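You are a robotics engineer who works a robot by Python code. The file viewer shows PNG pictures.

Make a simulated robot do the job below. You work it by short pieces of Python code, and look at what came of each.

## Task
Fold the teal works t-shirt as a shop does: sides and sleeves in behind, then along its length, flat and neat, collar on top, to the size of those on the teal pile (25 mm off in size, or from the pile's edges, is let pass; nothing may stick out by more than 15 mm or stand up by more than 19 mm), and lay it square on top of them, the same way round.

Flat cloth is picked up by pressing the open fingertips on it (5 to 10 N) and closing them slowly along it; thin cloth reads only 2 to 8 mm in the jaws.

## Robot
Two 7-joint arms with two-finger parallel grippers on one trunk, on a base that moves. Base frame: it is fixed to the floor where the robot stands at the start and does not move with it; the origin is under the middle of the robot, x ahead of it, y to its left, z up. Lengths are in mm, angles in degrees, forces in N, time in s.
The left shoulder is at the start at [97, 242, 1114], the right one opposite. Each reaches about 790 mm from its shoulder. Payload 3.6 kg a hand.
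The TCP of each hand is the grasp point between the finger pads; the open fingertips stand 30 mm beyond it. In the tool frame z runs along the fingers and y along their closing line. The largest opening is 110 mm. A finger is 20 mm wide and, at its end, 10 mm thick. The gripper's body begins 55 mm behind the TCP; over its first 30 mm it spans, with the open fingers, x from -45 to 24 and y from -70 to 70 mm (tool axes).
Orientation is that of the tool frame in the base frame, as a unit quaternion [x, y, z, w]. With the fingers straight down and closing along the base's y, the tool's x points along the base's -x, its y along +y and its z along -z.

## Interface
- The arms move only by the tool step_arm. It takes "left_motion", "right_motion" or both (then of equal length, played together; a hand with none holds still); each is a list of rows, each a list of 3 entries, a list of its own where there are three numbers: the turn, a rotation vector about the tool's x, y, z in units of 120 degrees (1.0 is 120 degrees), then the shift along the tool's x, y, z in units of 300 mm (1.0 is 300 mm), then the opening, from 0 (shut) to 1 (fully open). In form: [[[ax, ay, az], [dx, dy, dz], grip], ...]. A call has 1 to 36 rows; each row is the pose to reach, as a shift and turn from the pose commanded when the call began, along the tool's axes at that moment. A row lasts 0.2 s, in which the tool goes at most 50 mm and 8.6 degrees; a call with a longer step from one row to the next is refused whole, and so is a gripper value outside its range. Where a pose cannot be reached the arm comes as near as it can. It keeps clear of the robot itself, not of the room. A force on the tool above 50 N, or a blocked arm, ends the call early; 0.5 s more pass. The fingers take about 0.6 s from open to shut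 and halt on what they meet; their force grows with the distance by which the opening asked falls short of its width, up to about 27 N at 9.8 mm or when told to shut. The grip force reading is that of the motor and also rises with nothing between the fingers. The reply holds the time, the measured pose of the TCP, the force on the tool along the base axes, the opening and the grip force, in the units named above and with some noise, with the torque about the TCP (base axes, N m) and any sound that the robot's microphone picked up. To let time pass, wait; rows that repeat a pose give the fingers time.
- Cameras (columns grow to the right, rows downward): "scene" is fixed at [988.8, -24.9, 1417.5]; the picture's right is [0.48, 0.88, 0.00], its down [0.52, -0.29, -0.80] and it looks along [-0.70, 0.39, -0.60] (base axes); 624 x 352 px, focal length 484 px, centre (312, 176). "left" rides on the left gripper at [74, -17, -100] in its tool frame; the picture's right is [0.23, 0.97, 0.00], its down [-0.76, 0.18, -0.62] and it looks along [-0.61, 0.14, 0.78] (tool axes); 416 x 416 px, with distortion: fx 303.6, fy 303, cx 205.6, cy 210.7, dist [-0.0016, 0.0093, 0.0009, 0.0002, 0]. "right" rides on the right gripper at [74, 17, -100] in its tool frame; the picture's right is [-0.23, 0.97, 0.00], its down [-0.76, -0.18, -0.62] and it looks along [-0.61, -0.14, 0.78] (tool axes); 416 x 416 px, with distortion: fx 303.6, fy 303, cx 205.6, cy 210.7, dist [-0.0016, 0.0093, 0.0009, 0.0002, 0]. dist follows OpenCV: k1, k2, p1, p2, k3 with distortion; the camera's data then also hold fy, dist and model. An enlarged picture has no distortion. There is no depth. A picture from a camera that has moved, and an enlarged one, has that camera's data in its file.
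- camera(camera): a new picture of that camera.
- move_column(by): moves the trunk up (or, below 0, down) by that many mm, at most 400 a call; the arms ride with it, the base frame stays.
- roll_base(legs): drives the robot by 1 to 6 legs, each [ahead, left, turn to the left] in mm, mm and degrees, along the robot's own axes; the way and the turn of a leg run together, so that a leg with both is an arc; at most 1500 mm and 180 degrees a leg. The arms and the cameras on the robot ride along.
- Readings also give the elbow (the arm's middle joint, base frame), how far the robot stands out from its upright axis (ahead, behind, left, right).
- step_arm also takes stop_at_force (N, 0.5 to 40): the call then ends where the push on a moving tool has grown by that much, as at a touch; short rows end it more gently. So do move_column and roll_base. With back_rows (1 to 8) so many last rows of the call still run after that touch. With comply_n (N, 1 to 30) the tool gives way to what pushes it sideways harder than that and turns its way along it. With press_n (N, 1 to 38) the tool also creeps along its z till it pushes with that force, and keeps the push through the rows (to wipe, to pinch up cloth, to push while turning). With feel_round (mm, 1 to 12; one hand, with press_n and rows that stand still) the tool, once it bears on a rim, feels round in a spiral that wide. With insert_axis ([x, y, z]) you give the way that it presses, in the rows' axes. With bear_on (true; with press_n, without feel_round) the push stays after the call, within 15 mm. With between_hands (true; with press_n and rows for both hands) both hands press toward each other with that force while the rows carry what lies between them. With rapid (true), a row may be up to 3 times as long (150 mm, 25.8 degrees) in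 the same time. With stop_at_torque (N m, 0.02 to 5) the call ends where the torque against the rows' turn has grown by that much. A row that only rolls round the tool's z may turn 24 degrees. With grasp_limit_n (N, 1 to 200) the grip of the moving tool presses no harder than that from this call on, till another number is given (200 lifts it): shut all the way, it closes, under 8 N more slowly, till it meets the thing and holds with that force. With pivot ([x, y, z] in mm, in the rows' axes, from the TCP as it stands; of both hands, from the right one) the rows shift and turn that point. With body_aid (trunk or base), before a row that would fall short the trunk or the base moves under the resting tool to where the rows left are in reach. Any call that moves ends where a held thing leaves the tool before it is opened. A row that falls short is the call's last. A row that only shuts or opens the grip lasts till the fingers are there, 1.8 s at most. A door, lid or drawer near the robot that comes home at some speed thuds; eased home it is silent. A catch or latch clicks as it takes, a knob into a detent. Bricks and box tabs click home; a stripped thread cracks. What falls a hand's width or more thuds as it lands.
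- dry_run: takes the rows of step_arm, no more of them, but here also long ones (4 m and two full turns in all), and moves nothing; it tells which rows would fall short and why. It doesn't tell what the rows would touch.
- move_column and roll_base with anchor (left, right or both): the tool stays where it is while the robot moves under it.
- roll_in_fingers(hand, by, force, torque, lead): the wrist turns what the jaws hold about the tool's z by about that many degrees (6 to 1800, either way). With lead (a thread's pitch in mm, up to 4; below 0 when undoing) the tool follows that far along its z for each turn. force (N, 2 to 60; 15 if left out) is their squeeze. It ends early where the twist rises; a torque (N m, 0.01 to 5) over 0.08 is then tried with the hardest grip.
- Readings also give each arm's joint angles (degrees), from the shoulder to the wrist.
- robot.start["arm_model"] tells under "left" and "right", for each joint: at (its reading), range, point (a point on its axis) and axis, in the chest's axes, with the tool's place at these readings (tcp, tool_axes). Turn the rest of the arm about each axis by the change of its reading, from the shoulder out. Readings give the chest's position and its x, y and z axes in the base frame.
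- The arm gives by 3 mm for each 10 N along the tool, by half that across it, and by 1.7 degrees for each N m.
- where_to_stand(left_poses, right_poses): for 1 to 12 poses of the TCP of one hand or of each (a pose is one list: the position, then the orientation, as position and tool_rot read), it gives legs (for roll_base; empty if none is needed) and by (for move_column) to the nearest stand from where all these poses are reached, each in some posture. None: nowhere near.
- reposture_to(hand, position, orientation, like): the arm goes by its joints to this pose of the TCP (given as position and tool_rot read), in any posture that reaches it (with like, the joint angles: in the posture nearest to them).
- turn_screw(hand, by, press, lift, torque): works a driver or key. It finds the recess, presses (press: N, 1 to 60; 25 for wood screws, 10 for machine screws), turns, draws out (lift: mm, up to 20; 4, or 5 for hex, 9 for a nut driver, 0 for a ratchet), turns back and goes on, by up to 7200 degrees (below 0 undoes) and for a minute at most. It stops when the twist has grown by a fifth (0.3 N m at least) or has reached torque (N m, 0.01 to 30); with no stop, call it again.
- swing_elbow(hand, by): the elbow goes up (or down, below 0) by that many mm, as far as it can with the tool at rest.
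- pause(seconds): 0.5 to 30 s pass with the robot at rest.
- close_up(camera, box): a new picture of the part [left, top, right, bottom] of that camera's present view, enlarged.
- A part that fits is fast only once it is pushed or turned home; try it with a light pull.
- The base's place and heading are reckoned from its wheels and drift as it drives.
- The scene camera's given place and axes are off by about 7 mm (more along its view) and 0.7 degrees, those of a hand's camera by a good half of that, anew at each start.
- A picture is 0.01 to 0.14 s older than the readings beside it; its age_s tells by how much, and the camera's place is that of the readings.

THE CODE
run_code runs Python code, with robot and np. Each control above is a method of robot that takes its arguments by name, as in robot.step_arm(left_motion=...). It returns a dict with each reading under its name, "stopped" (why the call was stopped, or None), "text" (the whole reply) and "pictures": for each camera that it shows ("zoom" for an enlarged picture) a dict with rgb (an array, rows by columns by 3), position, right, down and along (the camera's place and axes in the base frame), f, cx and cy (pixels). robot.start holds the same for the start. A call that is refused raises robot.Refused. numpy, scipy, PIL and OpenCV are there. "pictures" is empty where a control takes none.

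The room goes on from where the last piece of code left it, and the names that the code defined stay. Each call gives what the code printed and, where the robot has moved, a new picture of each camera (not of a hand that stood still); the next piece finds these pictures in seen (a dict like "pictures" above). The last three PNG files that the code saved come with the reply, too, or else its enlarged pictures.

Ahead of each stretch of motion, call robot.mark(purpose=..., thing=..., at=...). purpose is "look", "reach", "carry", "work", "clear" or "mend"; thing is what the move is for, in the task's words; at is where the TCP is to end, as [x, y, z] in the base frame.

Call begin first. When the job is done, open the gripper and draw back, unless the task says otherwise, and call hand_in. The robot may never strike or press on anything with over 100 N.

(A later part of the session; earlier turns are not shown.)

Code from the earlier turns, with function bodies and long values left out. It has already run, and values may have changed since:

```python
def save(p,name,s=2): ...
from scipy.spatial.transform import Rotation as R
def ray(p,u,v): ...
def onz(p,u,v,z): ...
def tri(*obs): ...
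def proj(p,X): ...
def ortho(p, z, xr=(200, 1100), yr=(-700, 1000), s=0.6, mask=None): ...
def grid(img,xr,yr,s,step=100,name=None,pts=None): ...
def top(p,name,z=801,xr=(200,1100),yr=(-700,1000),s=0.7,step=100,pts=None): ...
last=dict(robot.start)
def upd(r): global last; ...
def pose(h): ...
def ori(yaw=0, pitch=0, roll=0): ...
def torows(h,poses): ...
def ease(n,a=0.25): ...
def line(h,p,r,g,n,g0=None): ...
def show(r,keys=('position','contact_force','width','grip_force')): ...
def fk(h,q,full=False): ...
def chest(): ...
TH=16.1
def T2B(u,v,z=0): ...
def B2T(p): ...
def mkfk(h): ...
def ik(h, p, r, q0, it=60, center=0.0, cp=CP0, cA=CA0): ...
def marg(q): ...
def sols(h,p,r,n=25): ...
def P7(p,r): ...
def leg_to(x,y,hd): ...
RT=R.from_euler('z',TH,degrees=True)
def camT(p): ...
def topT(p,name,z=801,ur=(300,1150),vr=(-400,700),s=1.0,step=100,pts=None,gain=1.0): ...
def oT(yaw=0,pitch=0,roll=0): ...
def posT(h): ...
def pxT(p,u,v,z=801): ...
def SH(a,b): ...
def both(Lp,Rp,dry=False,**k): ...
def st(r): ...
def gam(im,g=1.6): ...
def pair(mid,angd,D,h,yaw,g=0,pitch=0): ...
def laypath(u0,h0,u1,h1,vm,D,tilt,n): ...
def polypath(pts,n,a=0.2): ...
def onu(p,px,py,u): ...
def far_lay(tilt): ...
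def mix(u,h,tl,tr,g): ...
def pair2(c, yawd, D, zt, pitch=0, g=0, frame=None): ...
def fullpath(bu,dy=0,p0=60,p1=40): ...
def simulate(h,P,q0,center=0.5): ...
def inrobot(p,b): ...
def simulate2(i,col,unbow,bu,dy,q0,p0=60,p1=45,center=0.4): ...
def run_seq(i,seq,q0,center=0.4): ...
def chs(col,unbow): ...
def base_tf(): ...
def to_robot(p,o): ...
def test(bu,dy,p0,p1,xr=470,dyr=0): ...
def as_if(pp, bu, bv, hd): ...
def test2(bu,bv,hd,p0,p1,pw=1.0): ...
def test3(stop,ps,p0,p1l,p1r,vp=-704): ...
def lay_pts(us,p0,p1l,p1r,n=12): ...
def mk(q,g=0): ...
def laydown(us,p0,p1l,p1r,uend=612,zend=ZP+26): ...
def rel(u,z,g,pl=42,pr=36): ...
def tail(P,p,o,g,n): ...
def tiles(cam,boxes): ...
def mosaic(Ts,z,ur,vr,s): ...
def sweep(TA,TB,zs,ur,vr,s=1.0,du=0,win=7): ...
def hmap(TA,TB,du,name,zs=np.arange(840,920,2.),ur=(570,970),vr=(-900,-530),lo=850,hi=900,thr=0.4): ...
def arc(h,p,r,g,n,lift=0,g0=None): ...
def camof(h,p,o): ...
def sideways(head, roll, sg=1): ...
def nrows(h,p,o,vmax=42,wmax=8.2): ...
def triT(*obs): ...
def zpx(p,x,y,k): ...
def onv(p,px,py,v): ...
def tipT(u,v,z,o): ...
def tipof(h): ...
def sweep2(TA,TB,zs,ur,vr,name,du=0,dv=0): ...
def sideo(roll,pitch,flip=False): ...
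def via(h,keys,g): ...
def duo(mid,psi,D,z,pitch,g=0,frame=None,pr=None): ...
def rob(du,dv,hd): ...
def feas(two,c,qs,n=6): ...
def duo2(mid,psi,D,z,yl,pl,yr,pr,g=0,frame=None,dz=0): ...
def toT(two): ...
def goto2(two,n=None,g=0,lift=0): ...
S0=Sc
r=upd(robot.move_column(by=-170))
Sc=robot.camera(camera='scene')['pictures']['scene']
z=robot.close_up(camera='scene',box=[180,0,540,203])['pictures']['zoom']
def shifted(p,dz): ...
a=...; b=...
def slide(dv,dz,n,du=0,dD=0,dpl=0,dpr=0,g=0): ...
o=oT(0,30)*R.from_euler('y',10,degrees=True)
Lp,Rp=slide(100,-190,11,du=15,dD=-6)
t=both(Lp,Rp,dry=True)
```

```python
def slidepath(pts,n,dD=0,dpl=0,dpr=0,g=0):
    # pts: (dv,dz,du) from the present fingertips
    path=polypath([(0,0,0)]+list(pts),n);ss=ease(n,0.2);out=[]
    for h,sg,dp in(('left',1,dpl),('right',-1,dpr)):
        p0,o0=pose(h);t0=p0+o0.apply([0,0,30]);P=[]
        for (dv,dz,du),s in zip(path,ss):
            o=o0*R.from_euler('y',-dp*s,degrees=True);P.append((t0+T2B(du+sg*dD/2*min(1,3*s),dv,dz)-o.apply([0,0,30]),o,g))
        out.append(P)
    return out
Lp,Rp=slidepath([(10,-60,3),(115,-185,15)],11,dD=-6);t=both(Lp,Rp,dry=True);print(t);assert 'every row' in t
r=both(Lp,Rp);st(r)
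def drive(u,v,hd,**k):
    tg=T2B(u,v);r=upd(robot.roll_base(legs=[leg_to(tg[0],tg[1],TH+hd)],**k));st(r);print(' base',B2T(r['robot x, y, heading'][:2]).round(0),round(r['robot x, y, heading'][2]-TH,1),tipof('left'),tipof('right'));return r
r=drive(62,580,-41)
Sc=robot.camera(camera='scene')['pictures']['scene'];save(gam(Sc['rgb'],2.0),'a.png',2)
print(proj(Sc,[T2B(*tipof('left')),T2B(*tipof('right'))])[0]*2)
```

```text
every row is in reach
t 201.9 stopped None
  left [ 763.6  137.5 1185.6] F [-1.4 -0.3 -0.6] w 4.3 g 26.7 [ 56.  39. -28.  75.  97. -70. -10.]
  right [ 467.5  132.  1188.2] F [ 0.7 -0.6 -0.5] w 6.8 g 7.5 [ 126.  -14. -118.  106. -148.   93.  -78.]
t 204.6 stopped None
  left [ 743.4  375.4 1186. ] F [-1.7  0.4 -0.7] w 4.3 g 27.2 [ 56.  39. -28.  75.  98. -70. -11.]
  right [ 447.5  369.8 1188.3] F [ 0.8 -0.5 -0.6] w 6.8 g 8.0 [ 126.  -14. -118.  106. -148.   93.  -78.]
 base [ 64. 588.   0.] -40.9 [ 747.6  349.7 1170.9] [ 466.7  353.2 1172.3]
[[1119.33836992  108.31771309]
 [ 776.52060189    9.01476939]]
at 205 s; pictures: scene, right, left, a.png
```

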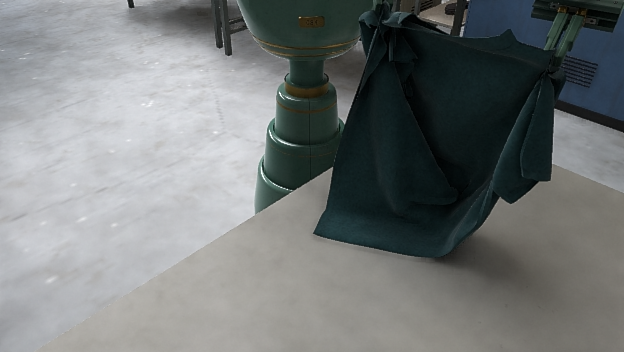

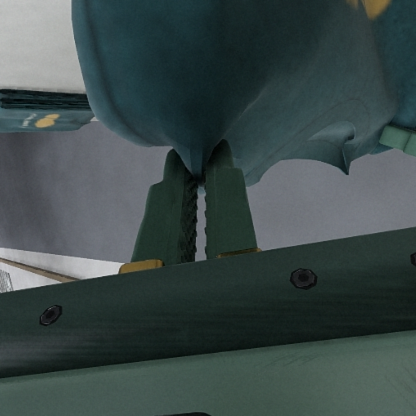

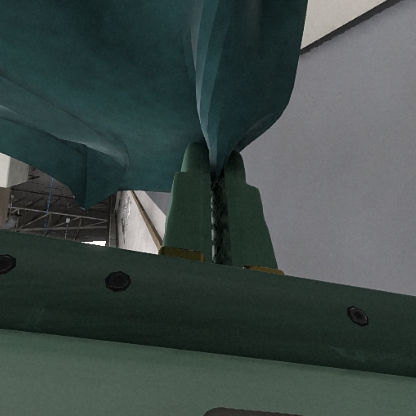

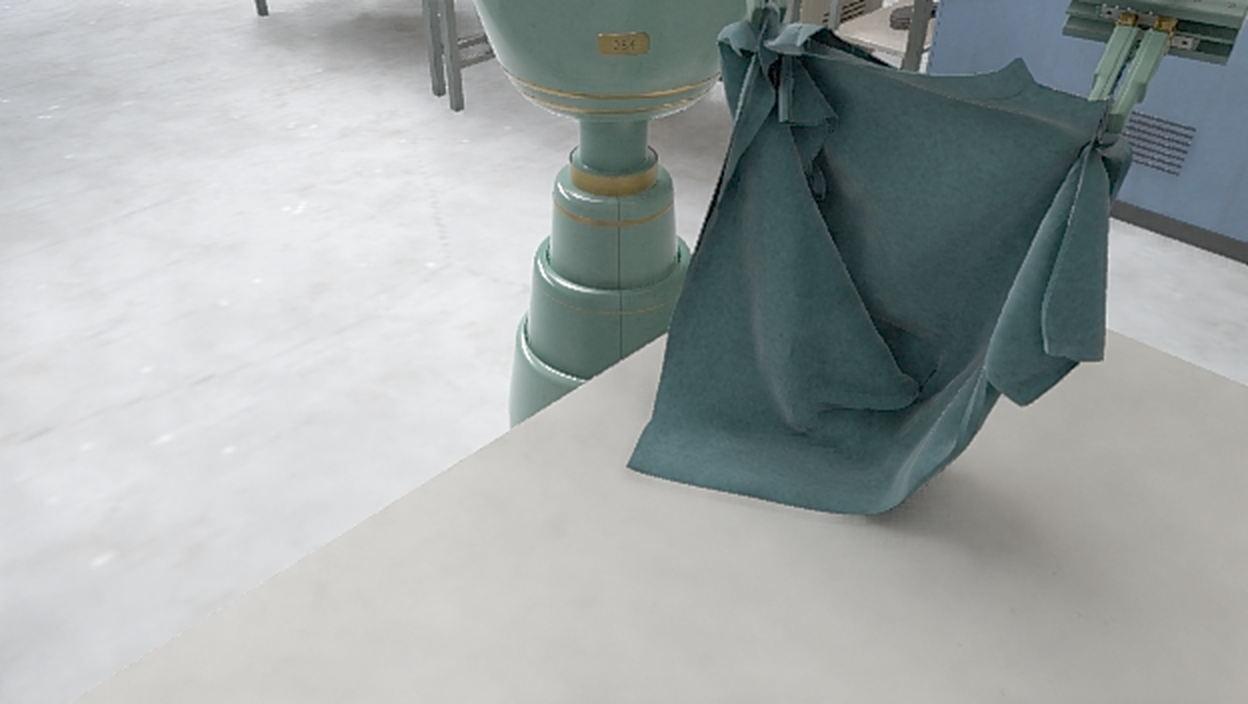

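```python
a=robot.close_up(camera='scene',box=[330,0,450,110])['pictures']['zoom'];b=robot.close_up(camera='scene',box=[490,20,610,130])['pictures']['zoom']
save(gam(a['rgb'],2.3),'a.png',2);save(gam(b['rgb'],2.3),'b.png',2)
```

```text
at 206 s; pictures: a.png, b.png
```

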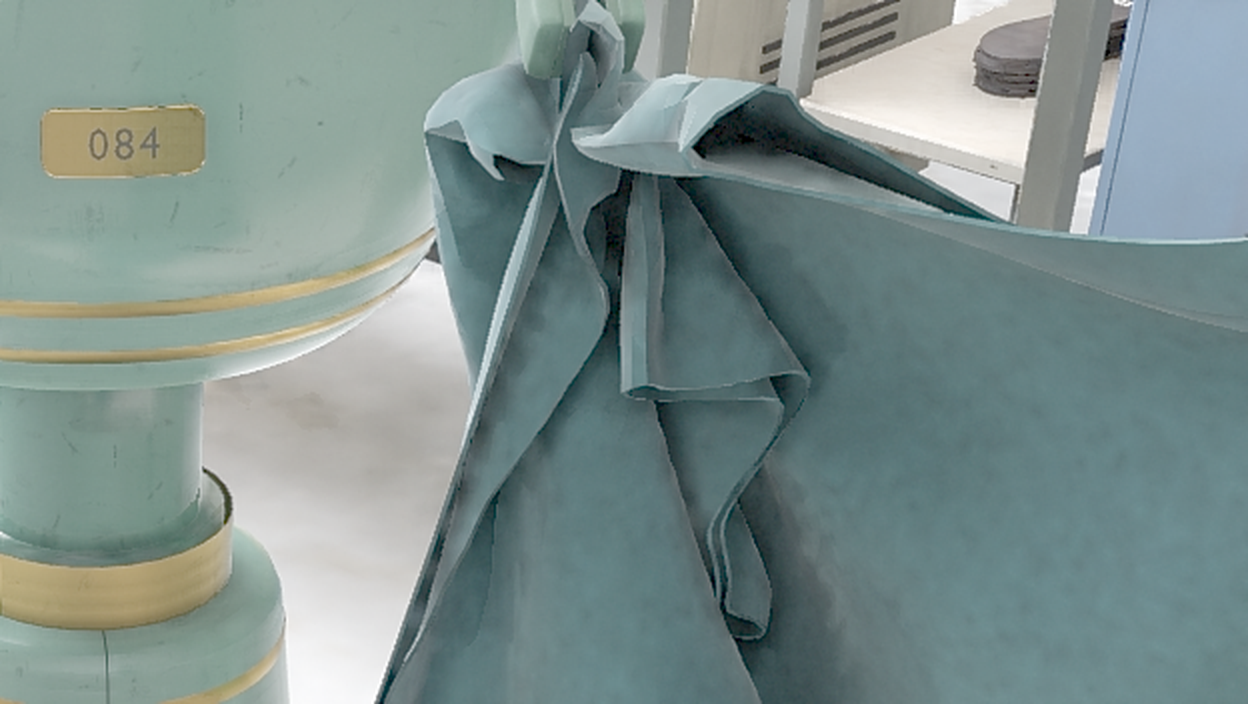

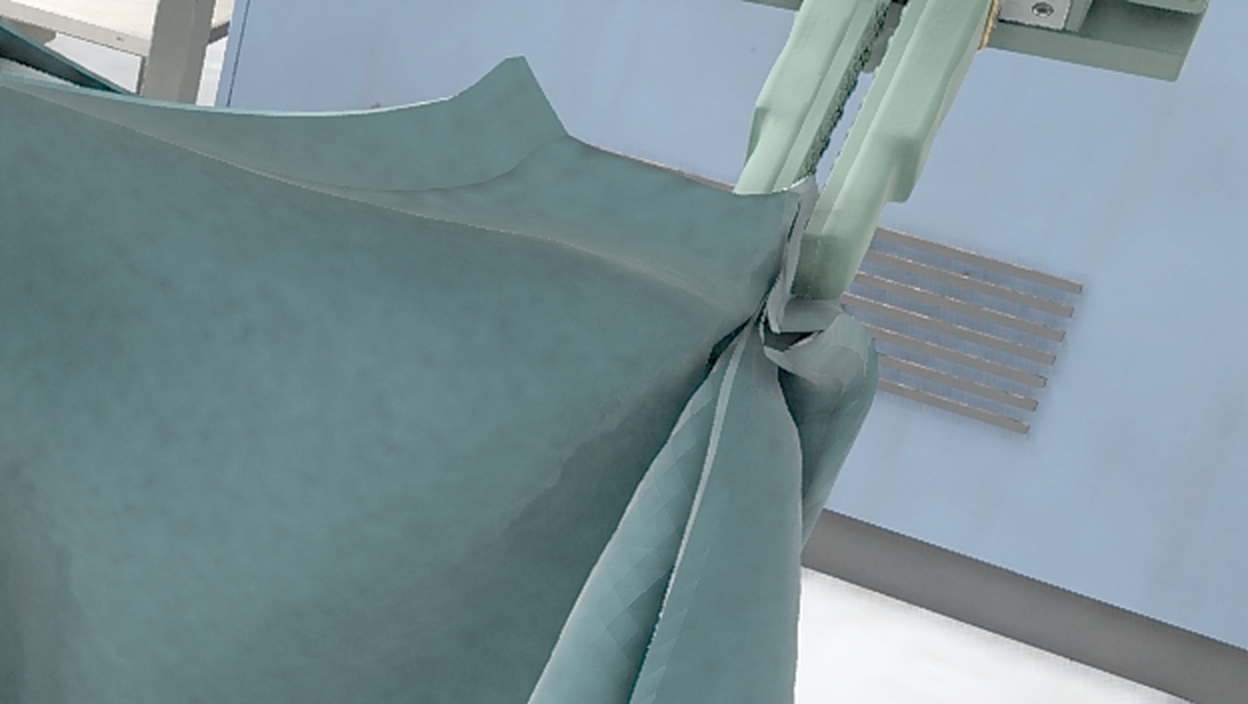

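```python
r=upd(robot.move_column(by=-200));st(r);print(r['trunk travel left (down, up)'],tipof('left'),tipof('right'))
if r['stopped'] is None:
    r=drive(62,890,-41)
Sc=robot.camera(camera='scene')['pictures']['scene'];save(gam(Sc['rgb'],2.0),'a.png',2)
print(proj(Sc,[T2B(*tipof('left')),T2B(*tipof('right'))])[0]*2)
z=robot.close_up(camera='scene',box=[330,10,624,250])['pictures']['zoom'];save(gam(z['rgb'],2.2),'b.png',2)
```

```text
t 209.4 stopped None
  left [742.7 375.2 987.5] F [-1.4 -0.1 -0.5] w 4.3 g 26.9 [ 58.  50. -29.  92.  98. -65.  -2.]
  right [446.2 369.3 989.3] F [ 0.5 -0.2 -0.1] w 6.8 g 8.2 [ 150.  -23. -119.  114. -134.   85.  -62.]
[-232.0, 531.0] [746.8 349.6 972.4] [465.5 352.8 973.4]
t 212.3 stopped None
  left [740.1 680.1 985.8] F [-1.3 -0.2 -0.2] w 4.3 g 26.5 [ 58.  50. -29.  92.  98. -65.  -2.]
  right [444.8 675.  988.2] F [ 0.6 -0.4 -0.1] w 6.8 g 7.3 [ 150.  -23. -119.  114. -134.   85.  -62.]
 base [ 60. 892.   0.] -40.9 [744.2 654.5 970.7] [464.  658.4 972.2]
[[1185.31674646  218.7571296 ]
 [ 926.81348902  130.07436969]]
at 213 s; pictures: scene, right, left, a.png, b.png
```

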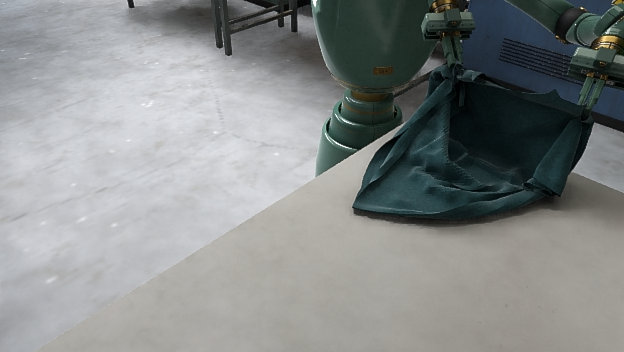

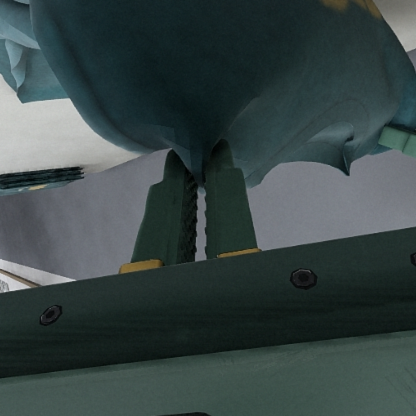

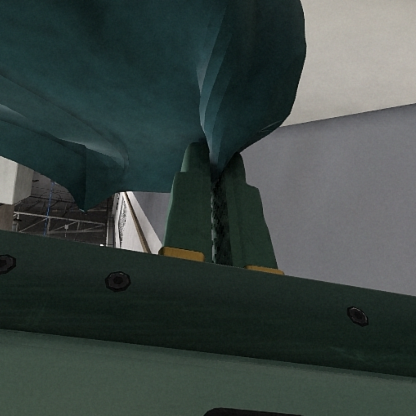

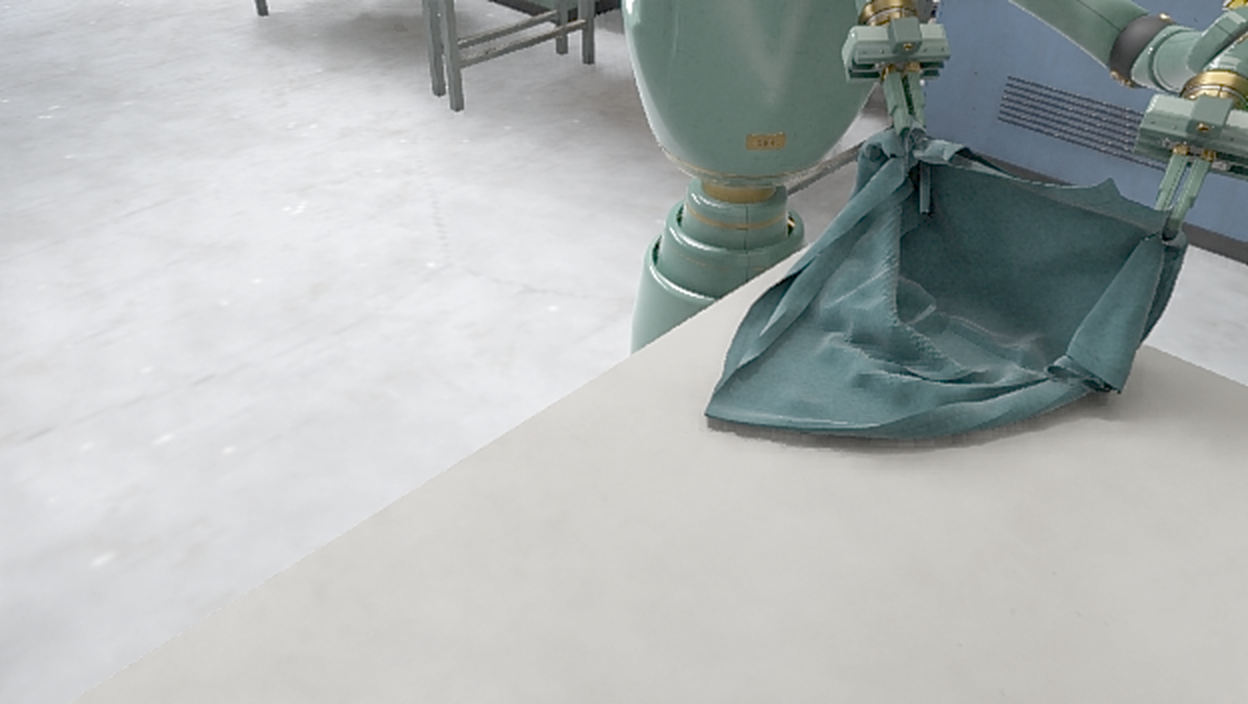

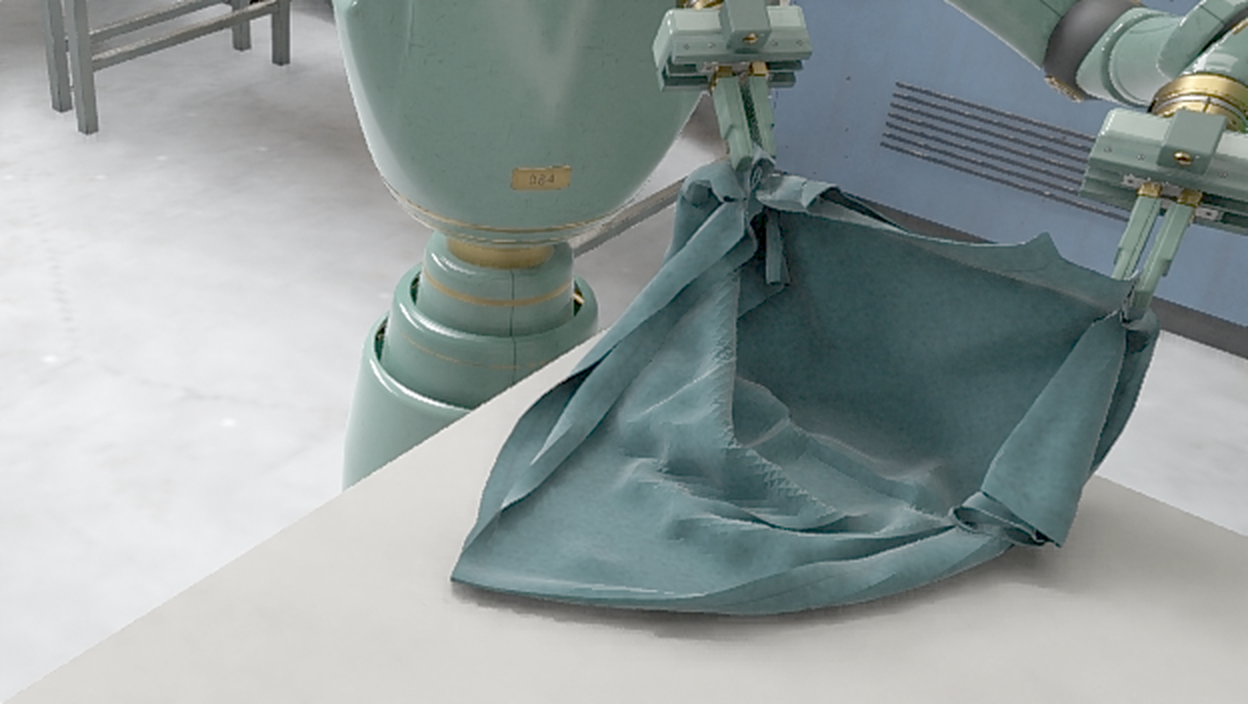

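```python
Zc=z
print('true tips',pxT(Zc,1131/2,318/2,970.7),pxT(Zc,755/2,167/2,972.2),'told',tipof('left'),tipof('right'))
Lp,Rp=slidepath([(45,-105,0)],6,dpl=-8,dpr=-12)
def ext(P,keys):
    for d,g in keys:
        p,o,_=P[-1];P.append((p+T2B(*d),o,g))
keys=[((0,0,0),0.3),((0,0,0),0.45),((-4,10,18),0.5),((-6,16,30),0.6),((-6,14,36),0.7),((-4,8,30),0.8),((0,0,15),0.8)]
ext(Lp,keys);ext(Rp,keys);print(both(Lp,Rp,dry=True))
```

```text
true tips [745.9 607.9 970.7] [457.6 637.7 972.2] told [744.2 654.5 970.7] [464.  658.4 972.2]
every row is in reach
at 215 s; pictures: scene
```

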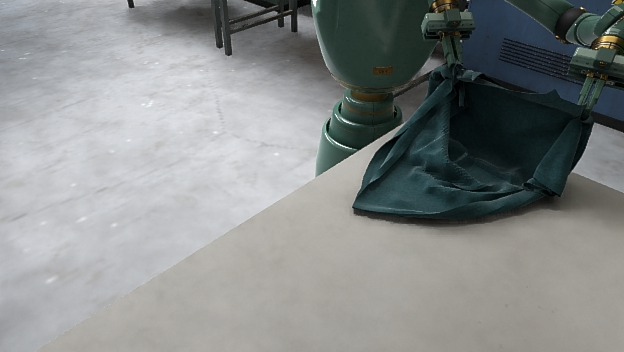

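```python
for k in ['scene','left','right']:
    p=robot.camera(camera=k)['pictures'][k]
    save(p['rgb'],f'cur_{k}.png',2)
print(posT('left'),posT('right'))
print(len(Lp),len(Rp))
for l,r_ in zip(Lp,Rp): print(np.round(B2T(l[0])),l[2],np.round(B2T(r_[0])),r_[2])
```

```text
[740.13720084 680.12415332 985.8       ] [444.83833371 675.01444937 988.2       ]
13 13
[740. 685. 975.] 0 [445. 680. 978.] 0
[740. 693. 955.] 0 [446. 688. 958.] 0
[740. 702. 935.] 0 [446. 696. 938.] 0
[740. 710. 915.] 0 [447. 705. 919.] 0
[740. 718. 895.] 0 [447. 713. 899.] 0
[741. 723. 884.] 0 [448. 717. 888.] 0
[741. 723. 884.] 0.3 [448. 717. 888.] 0.3
[741. 723. 884.] 0.45 [448. 717. 888.] 0.45
[737. 733. 902.] 0.5 [444. 727. 906.] 0.5
[731. 749. 932.] 0.6 [438. 743. 936.] 0.6
[725. 763. 968.] 0.7 [432. 757. 972.] 0.7
[721. 771. 998.] 0.8 [ 428.  765. 1002.] 0.8
[ 721.  771. 1013.] 0.8 [ 428.  765. 1017.] 0.8
at 218 s; pictures: cur_scene.png, cur_left.png, cur_right.png
```

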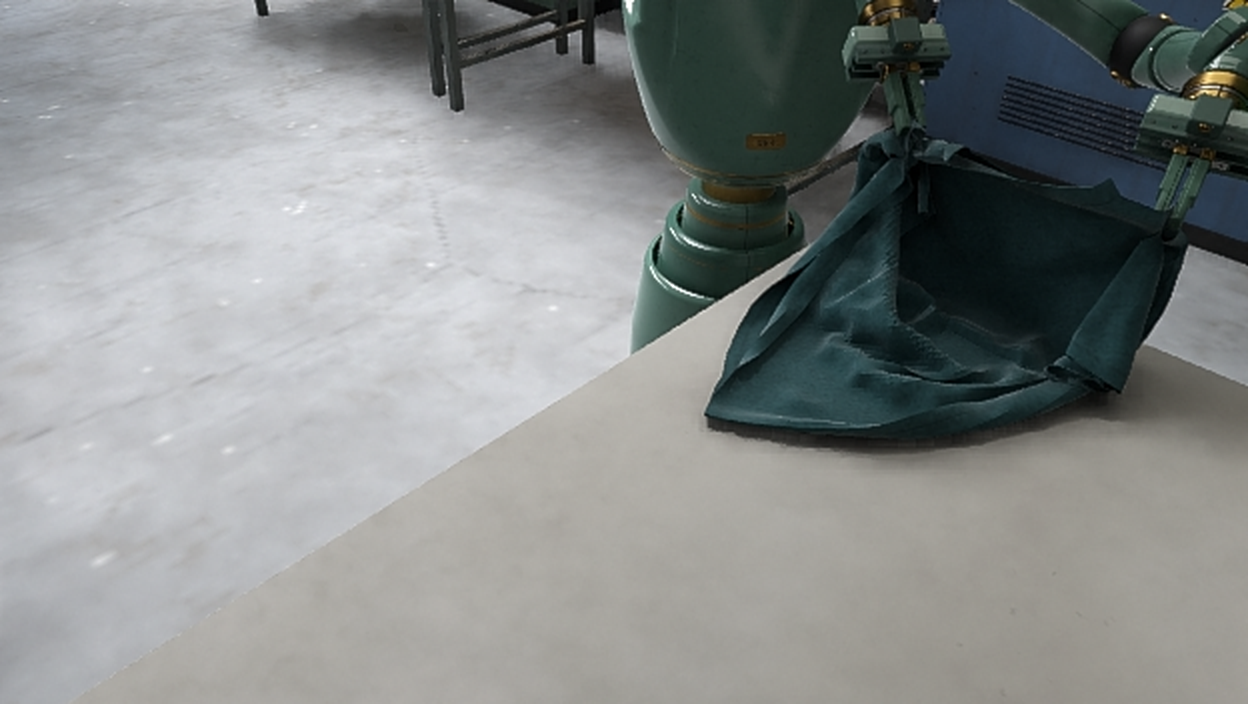

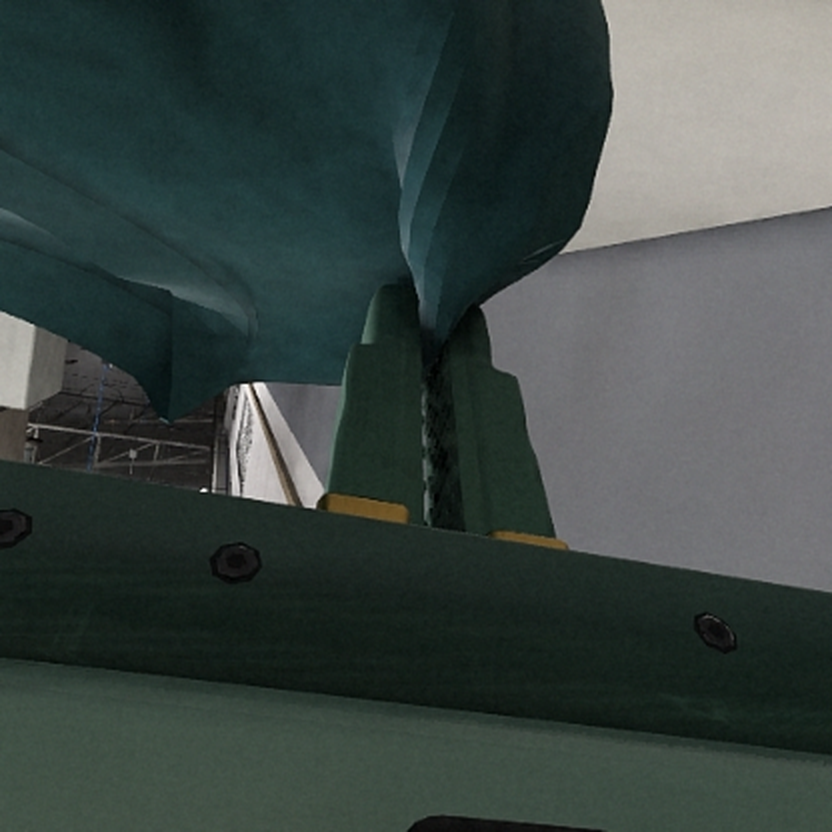

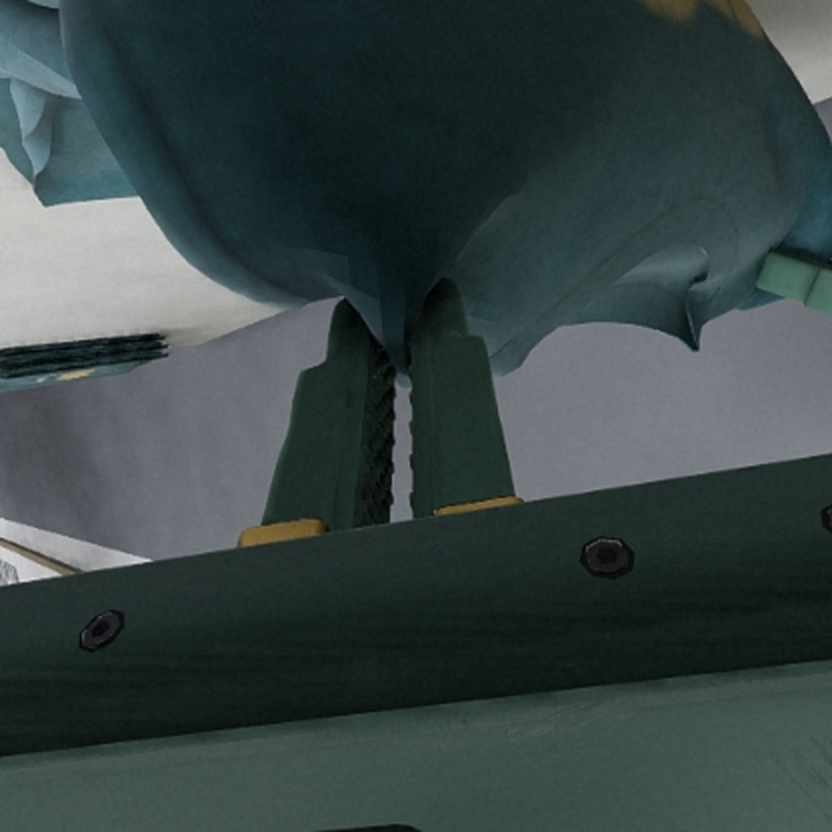

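```python
robot.mark(purpose='mend',thing='teal works t-shirt',at=[float(x) for x in Lp[-1][0]])
r=both(Lp,Rp);st(r)
p=robot.camera(camera='scene')['pictures']['scene']
z=robot.close_up(camera='scene',box=[330,60,624,230])['pictures']['zoom']
save(z['rgb'],'z.png',1)
topT(p,'top.png',801,(300,1000),(100,800),1.2,50,gain=1.6)
```

```text
t 222.4 stopped None
  left [ 721.1  771.3 1013.5] F [-0.4 -0.1 -0.2] w 88.2 g 0.0 [ 55.  67. -26. 104. 111. -73.   4.]
  right [ 427.3  765.4 1016.3] F [-0.1 -0.4  0.1] w 87.8 g 0.1 [ 134.  -22.  -97.  106. -140.  112.  -89.]
at 223 s; pictures: scene, right, left, z.png, top.png
```

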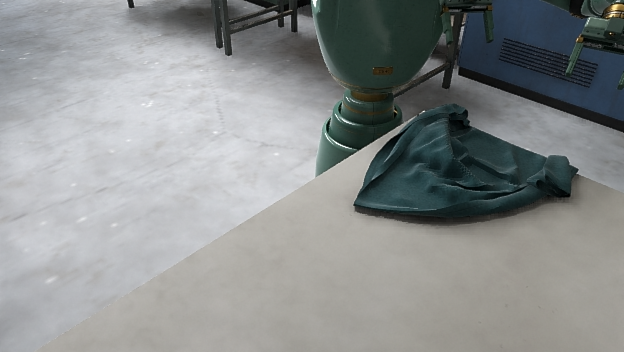

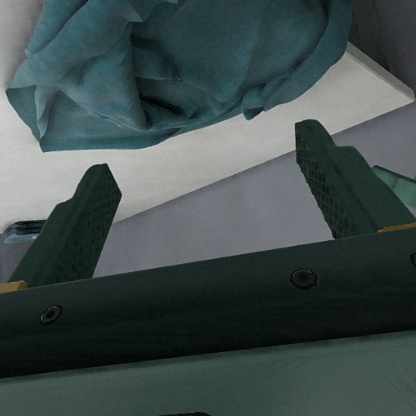

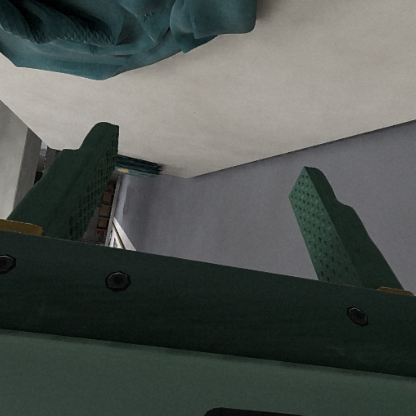

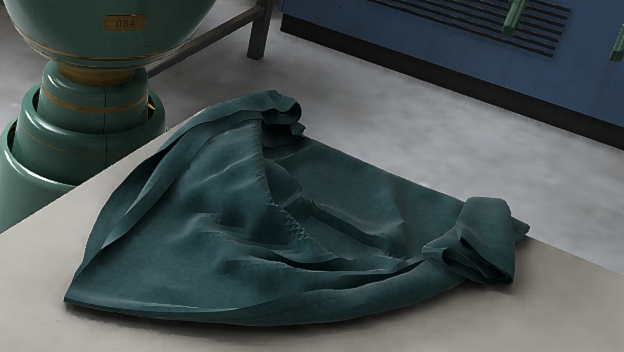

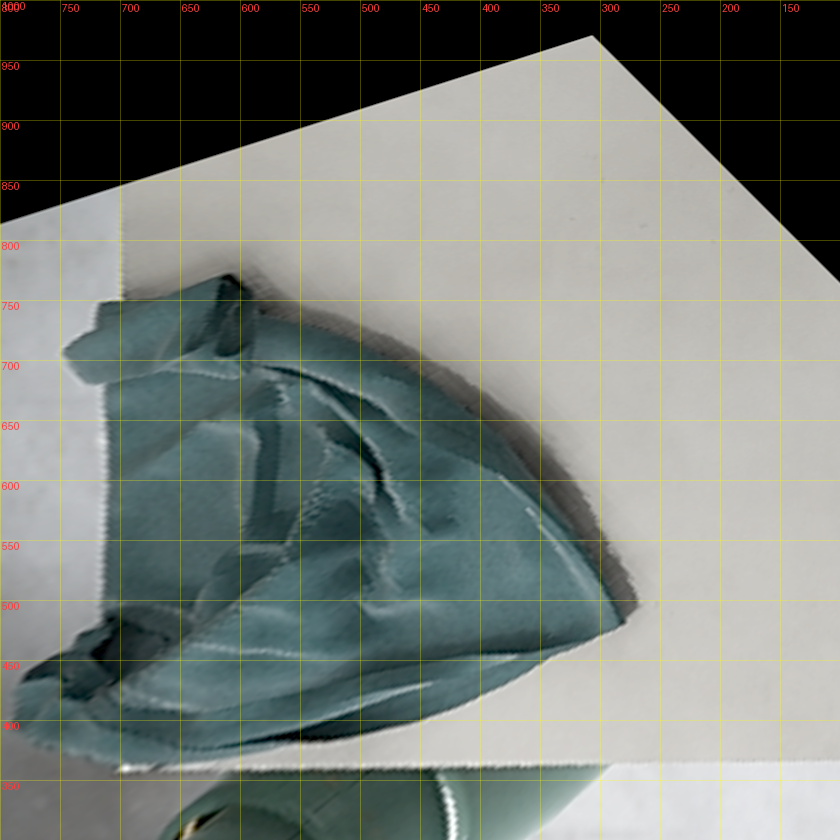

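```python
z1=robot.close_up(camera='scene',box=[345,150,465,230])['pictures']['zoom']
z2=robot.close_up(camera='scene',box=[395,90,515,170])['pictures']['zoom']
z3=robot.close_up(camera='right',box=[0,0,370,170])['pictures']['zoom']
save(gam(z1['rgb']),'z1.png',2);save(gam(z2['rgb']),'z2.png',2);save(gam(z3['rgb']),'z3.png',2)
```

```text
at 223 s; pictures: z1.png, z2.png, z3.png
```

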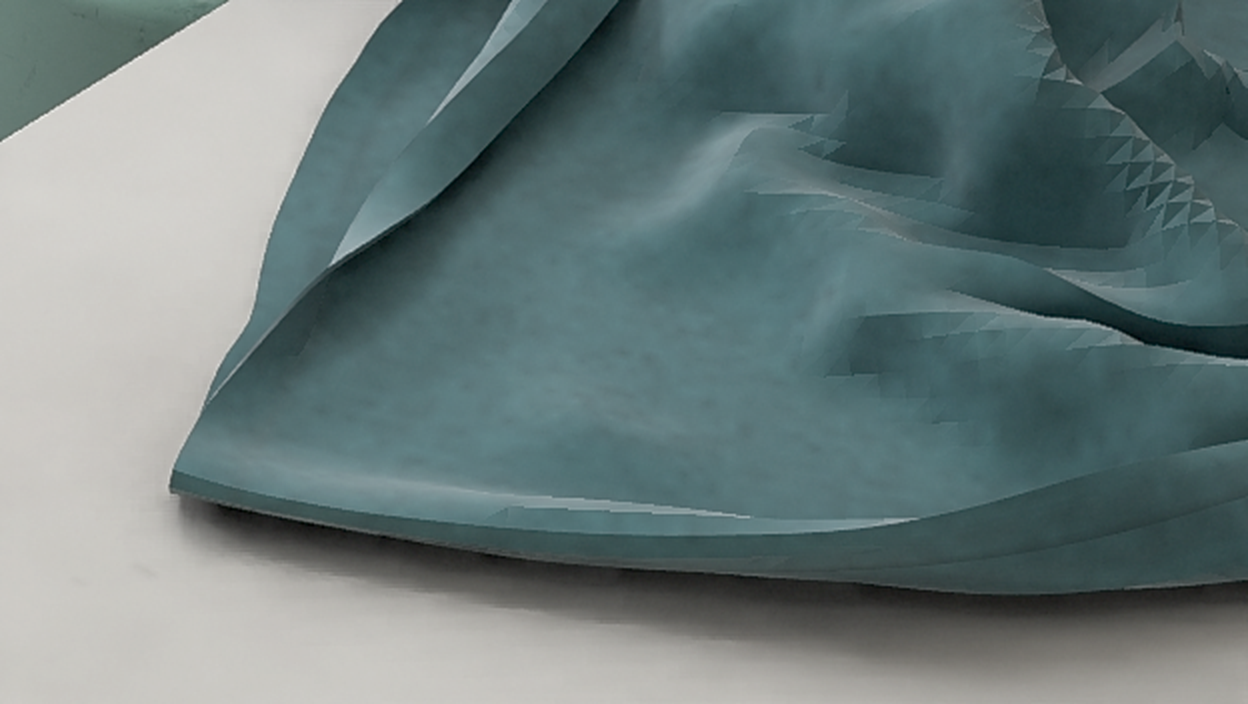

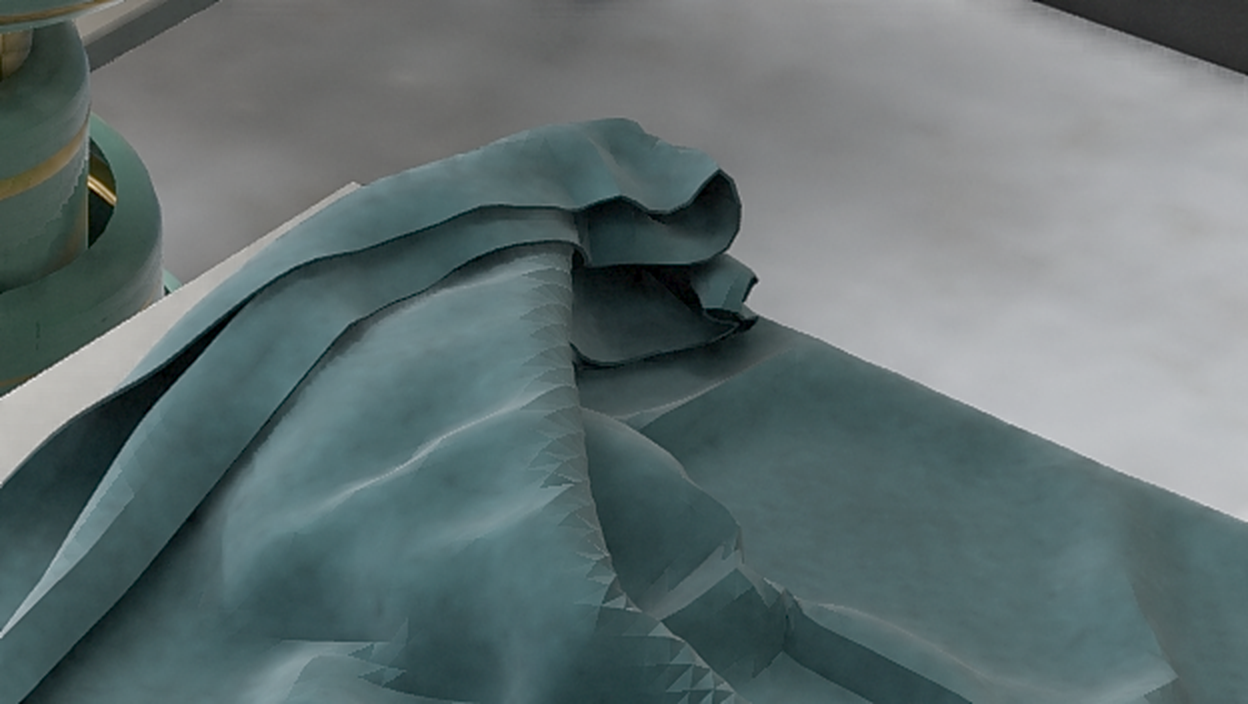

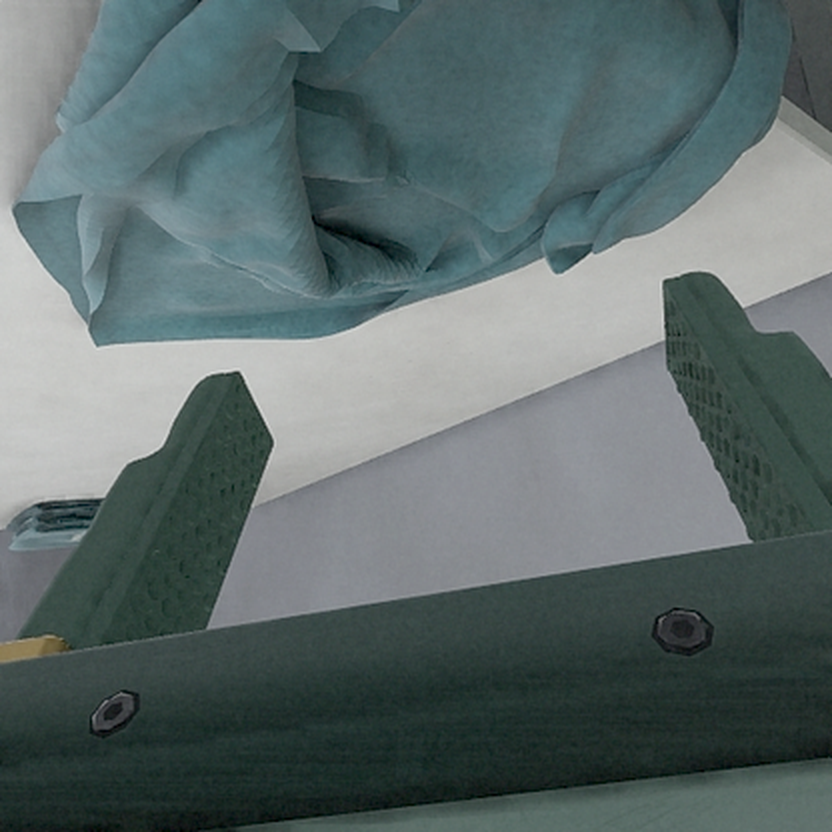

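```python
def RB(u,v,z,o,b):  # table pose -> robot frame for base b=(u,v,hd)
    Rz=R.from_euler('z',b[2],degrees=True)
    p=Rz.inv().apply([u-b[0],v-b[1],0]);p[2]=z
    return p,Rz.inv()*RT.inv()*o
b=(70,470,0)
pL,oL=RB(440,670,1010,oT(-90,0),b); pR,oR=RB(500,290,1010,oT(-60,0),b)
out=ik('left',pL,oL,np.array(last['left_joint angles']));print(out)
for h,p_,o_ in [('left',pL,oL),('right',pR,oR)]:
    S=sols(h,p_,o_,25)
    print(h)
    for s_ in S[:14]: print(np.round(s_) if not isinstance(s_,tuple) else [np.round(x) for x in s_])
print(robot.start['left_joint angles'],robot.start['right_joint angles'])
```

```text
(array([  97.97038364,   51.34492863,  -65.23891054,  133.72688792,
        154.46977038, -136.60396383,   45.26032199]), np.float64(0.1539827628830765), array([ 311.93511426,  468.57316944, 1108.81389335]))
left
[array([ 118.,   54.,  -88.,  134., -112.,  116.,  132.]), array([ 294.,  478., 1170.])]
[array([-26., 134.,  51., 134., -87.,  84., 137.]), array([ 254.,  452., 1284.])]
[array([ 125.,   54.,  -96.,  134.,  144., -110.,   24.]), array([ 287.,  477., 1191.])]
[array([-28., 132.,  54., 134., 141., -86.,   7.]), array([ 258.,  456., 1275.])]
right
[array([ 118.,   46.,  -91.,  120., -114.,  115.,  -84.]), array([ 324., -448., 1175.])]
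[array([ 137.,   43., -114.,  120.,  141.,  -95.,  158.]), array([ 304., -437., 1244.])]
[array([-35., 140.,  56., 120., -89.,  86., -79.]), array([ 294., -425., 1273.])]
[array([-30., 143.,  50., 120., 143., -81., 147.]), array([ 287., -414., 1293.])]
[32.5, 136.5, -16.3, 113.6, 164.1, -98.1, 34.9] [131.2, 0.7, -74.1, 107.9, -97.2, 117.4, -106.4]
at 223 s; pictures: none, as the robot has not moved
```

```python
robot.mark(purpose='reach',thing='hem corners of the teal works t-shirt',at=[float(x) for x in T2B(440,690,1020)])
drive(35,480,0)
tl=(T2B(440,700,1020),oT(-90,0)); tr=(T2B(500,300,990),oT(-60,0))
n=max(nrows('left',*tl),nrows('right',*tr))+3
Lp=line('left',tl[0],tl[1],0.6,n,0.8); Rp=line('right',tr[0],tr[1],0.45,n,0.8)
print(n,both(Lp,Rp,dry=True))
```

```text
t 226.1 stopped None
  left [ 614.3  818.6 1013.7] F [-0.4 -0.4  0.1] w 88.2 g 0.0 [ 54.  67. -26. 104. 111. -73.   4.]
  right [ 395.   623.5 1016.4] F [-0.  -0.4  0.2] w 87.8 g 0.1 [ 134.  -22.  -97.  106. -140.  112.  -89.]
 base [ 29. 480.   0.] -0.6 [632.2 803.4 995. ] [416.5 623.3 995.5]
16 every row is in reach
at 226 s; pictures: scene, right, left
```

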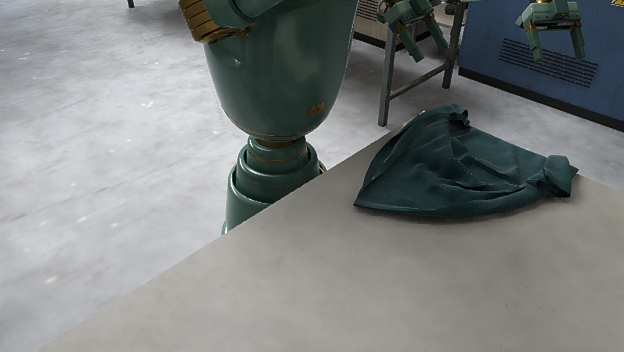

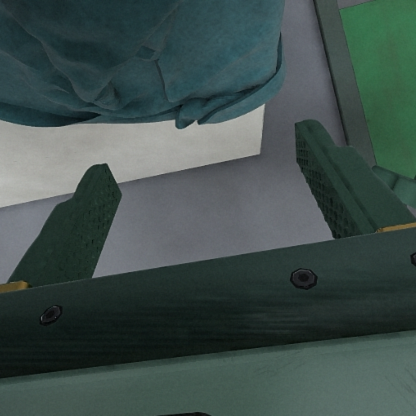

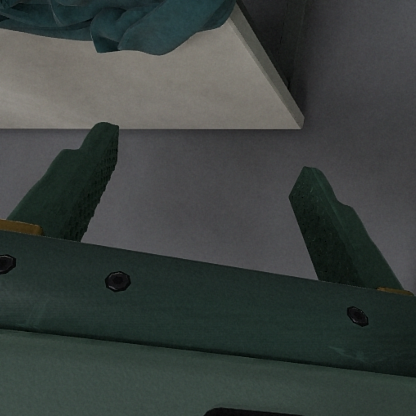

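```python
r=both(Lp,Rp);st(r)
PL=robot.camera(camera='left')['pictures']['left'];PR=robot.camera(camera='right')['pictures']['right'];PS=robot.camera(camera='scene')['pictures']['scene']
ZL1=robot.close_up(camera='left',box=[60,0,300,240])['pictures']['zoom']
save(gam(ZL1['rgb']),'zl.png',2)
save(gam(PR['rgb']),'pr.png',2)
```

```text
t 229.9 stopped None
  left [ 440.1  700.3 1019.8] F [-0.5 -0.2  0. ] w 68.0 g 0.1 [ 102.   54.  -70.  126.  152. -135.   34.]
  right [499.8 299.9 990. ] F [0.5 0.3 0.1] w 50.8 g 0.0 [ 114.   43.  -92.  112. -117.  113.  -89.]
at 230 s; pictures: scene, right, left, zl.png, pr.png
```

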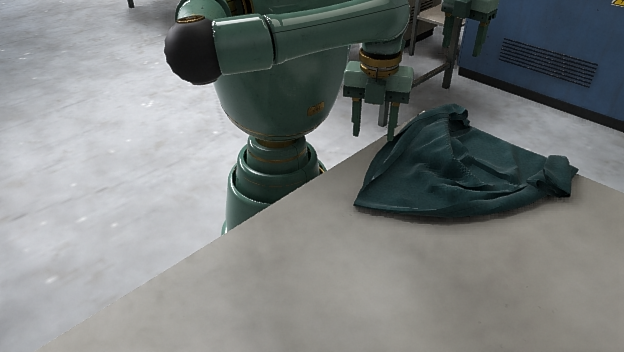

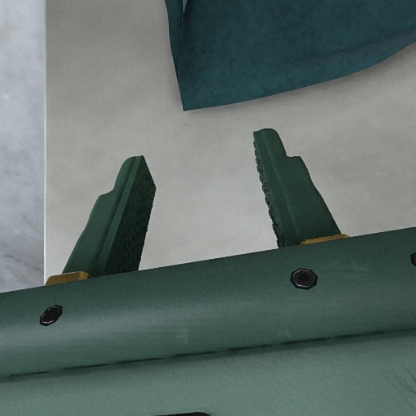

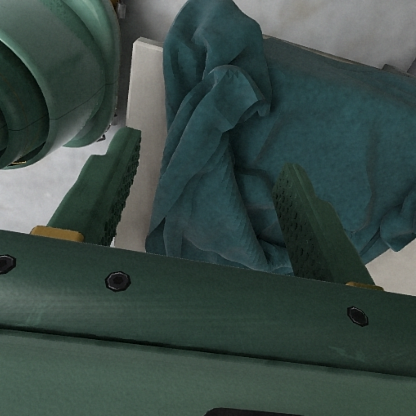

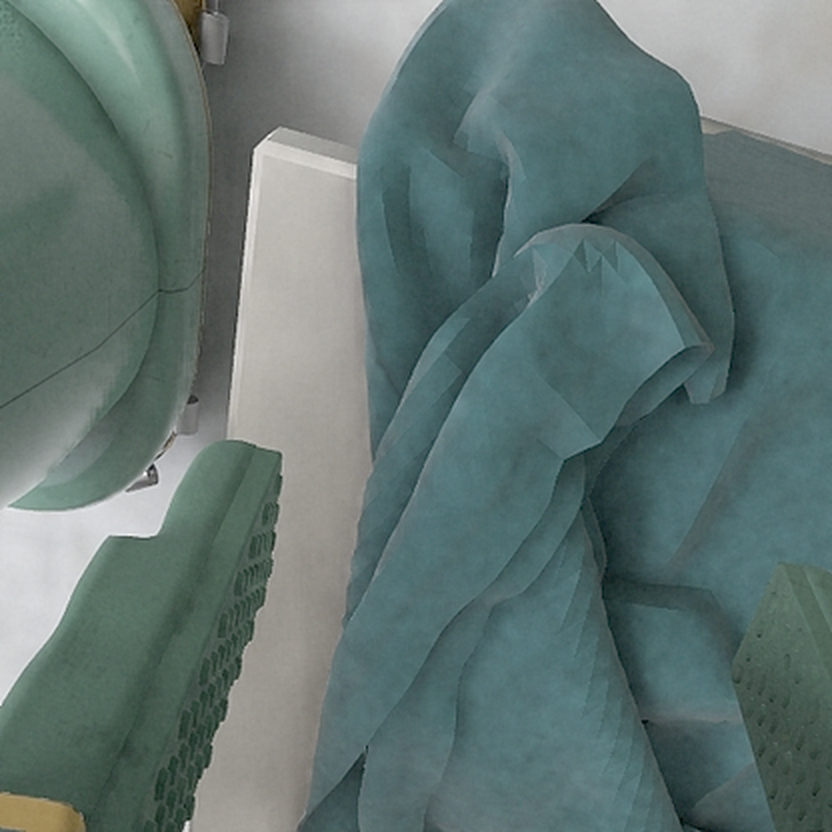

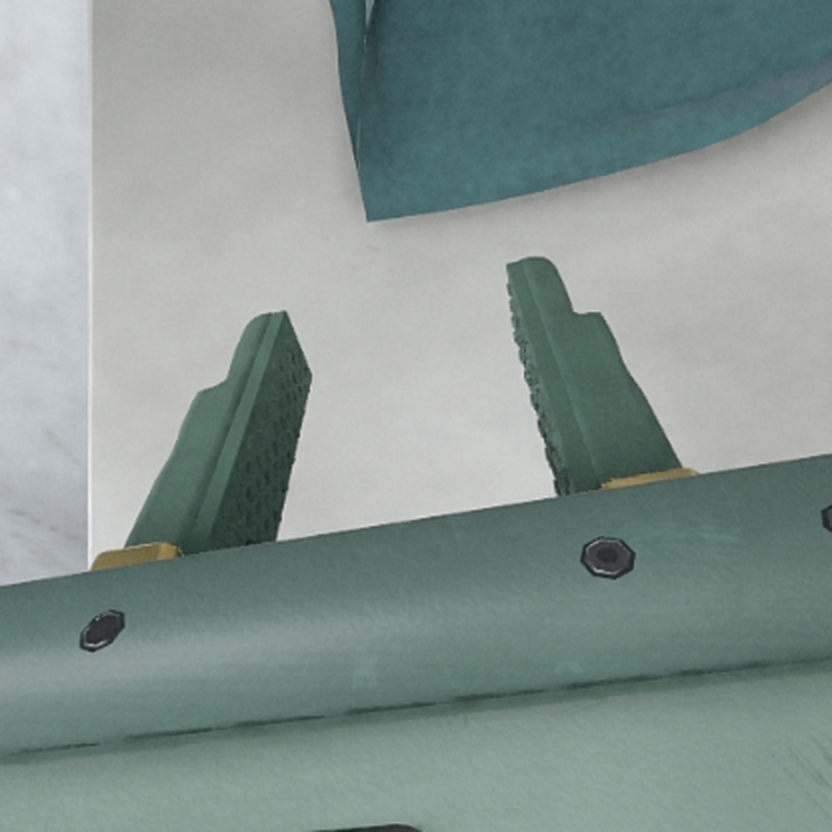

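```python
print(ZL1['rgb'].shape,z2['rgb'].shape)
cs=pxT(z2,355/2,183/2,801); ch=pxT(ZL1,255/2,150/2,801)
print('corner scene',cs,'hand',ch)
print('edge scene',pxT(z2,0,397/2,801),pxT(z1,0,142/2,801),'hand',pxT(ZL1,230/2,430/2,801),pxT(ZL1,195/2,820/2,801),pxT(PR,45,10,801),pxT(PR,44,270,801))
off=np.array(ch)-np.array(cs);off=np.append(off[:2],0)
def shift(p,off):
    q=dict(p);q['position']=np.array(p['position'])+T2B(off[0],off[1],off[2]);return q
s2=shift(z2,off);s1=shift(z1,off)
for nm,a,b in [('loop',(720,170),(710,347)),('kink',(620,197),(600,443)),('sleevetip',(755,280),(712,400)),('top',(630,120),(545,255)),('k2',(575,245),(583,500)),('k3',(350,325),(462,680))]:
    print(nm,triT((s2,a[0]/2,a[1]/2),(ZL1,b[0]/2,b[1]/2)))
print('F',triT((s1,172/2,478/2),(PR,368/2,220/2)),pxT(PR,184,110,803))
```

```text
(416, 416, 3) (352, 624, 3)
corner scene [361.3 698.1 801. ] hand [368.6 704.4 801. ]
edge scene [361.7 528.7 801. ] [364.4 349.  801. ] hand [367.1 623.4 801. ] [364.  448.5 801. ] [362.3 309.8 801. ] [352.6 -23.  801. ]
loop (array([488.5, 695.9, 854.9]), [3.8, 3.8])
kink (array([472.4, 665.9, 852.2]), [0.4, 0.4])
sleevetip (array([505.4, 679.4, 834.8]), [2.9, 2.9])
top (array([447.8, 708.6, 850.4]), [1.1, 1.1])
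k2 (array([473.2, 645.6, 845.8]), [1.0, 1.0])
k3 (array([452.2, 573.1, 842.2]), [1.6, 1.6])
F (array([492.6, 272.2, 814.8]), [5.7, 5.7]) [488.3 264.6 803. ]
at 230 s; pictures: none, as the robot has not moved
```

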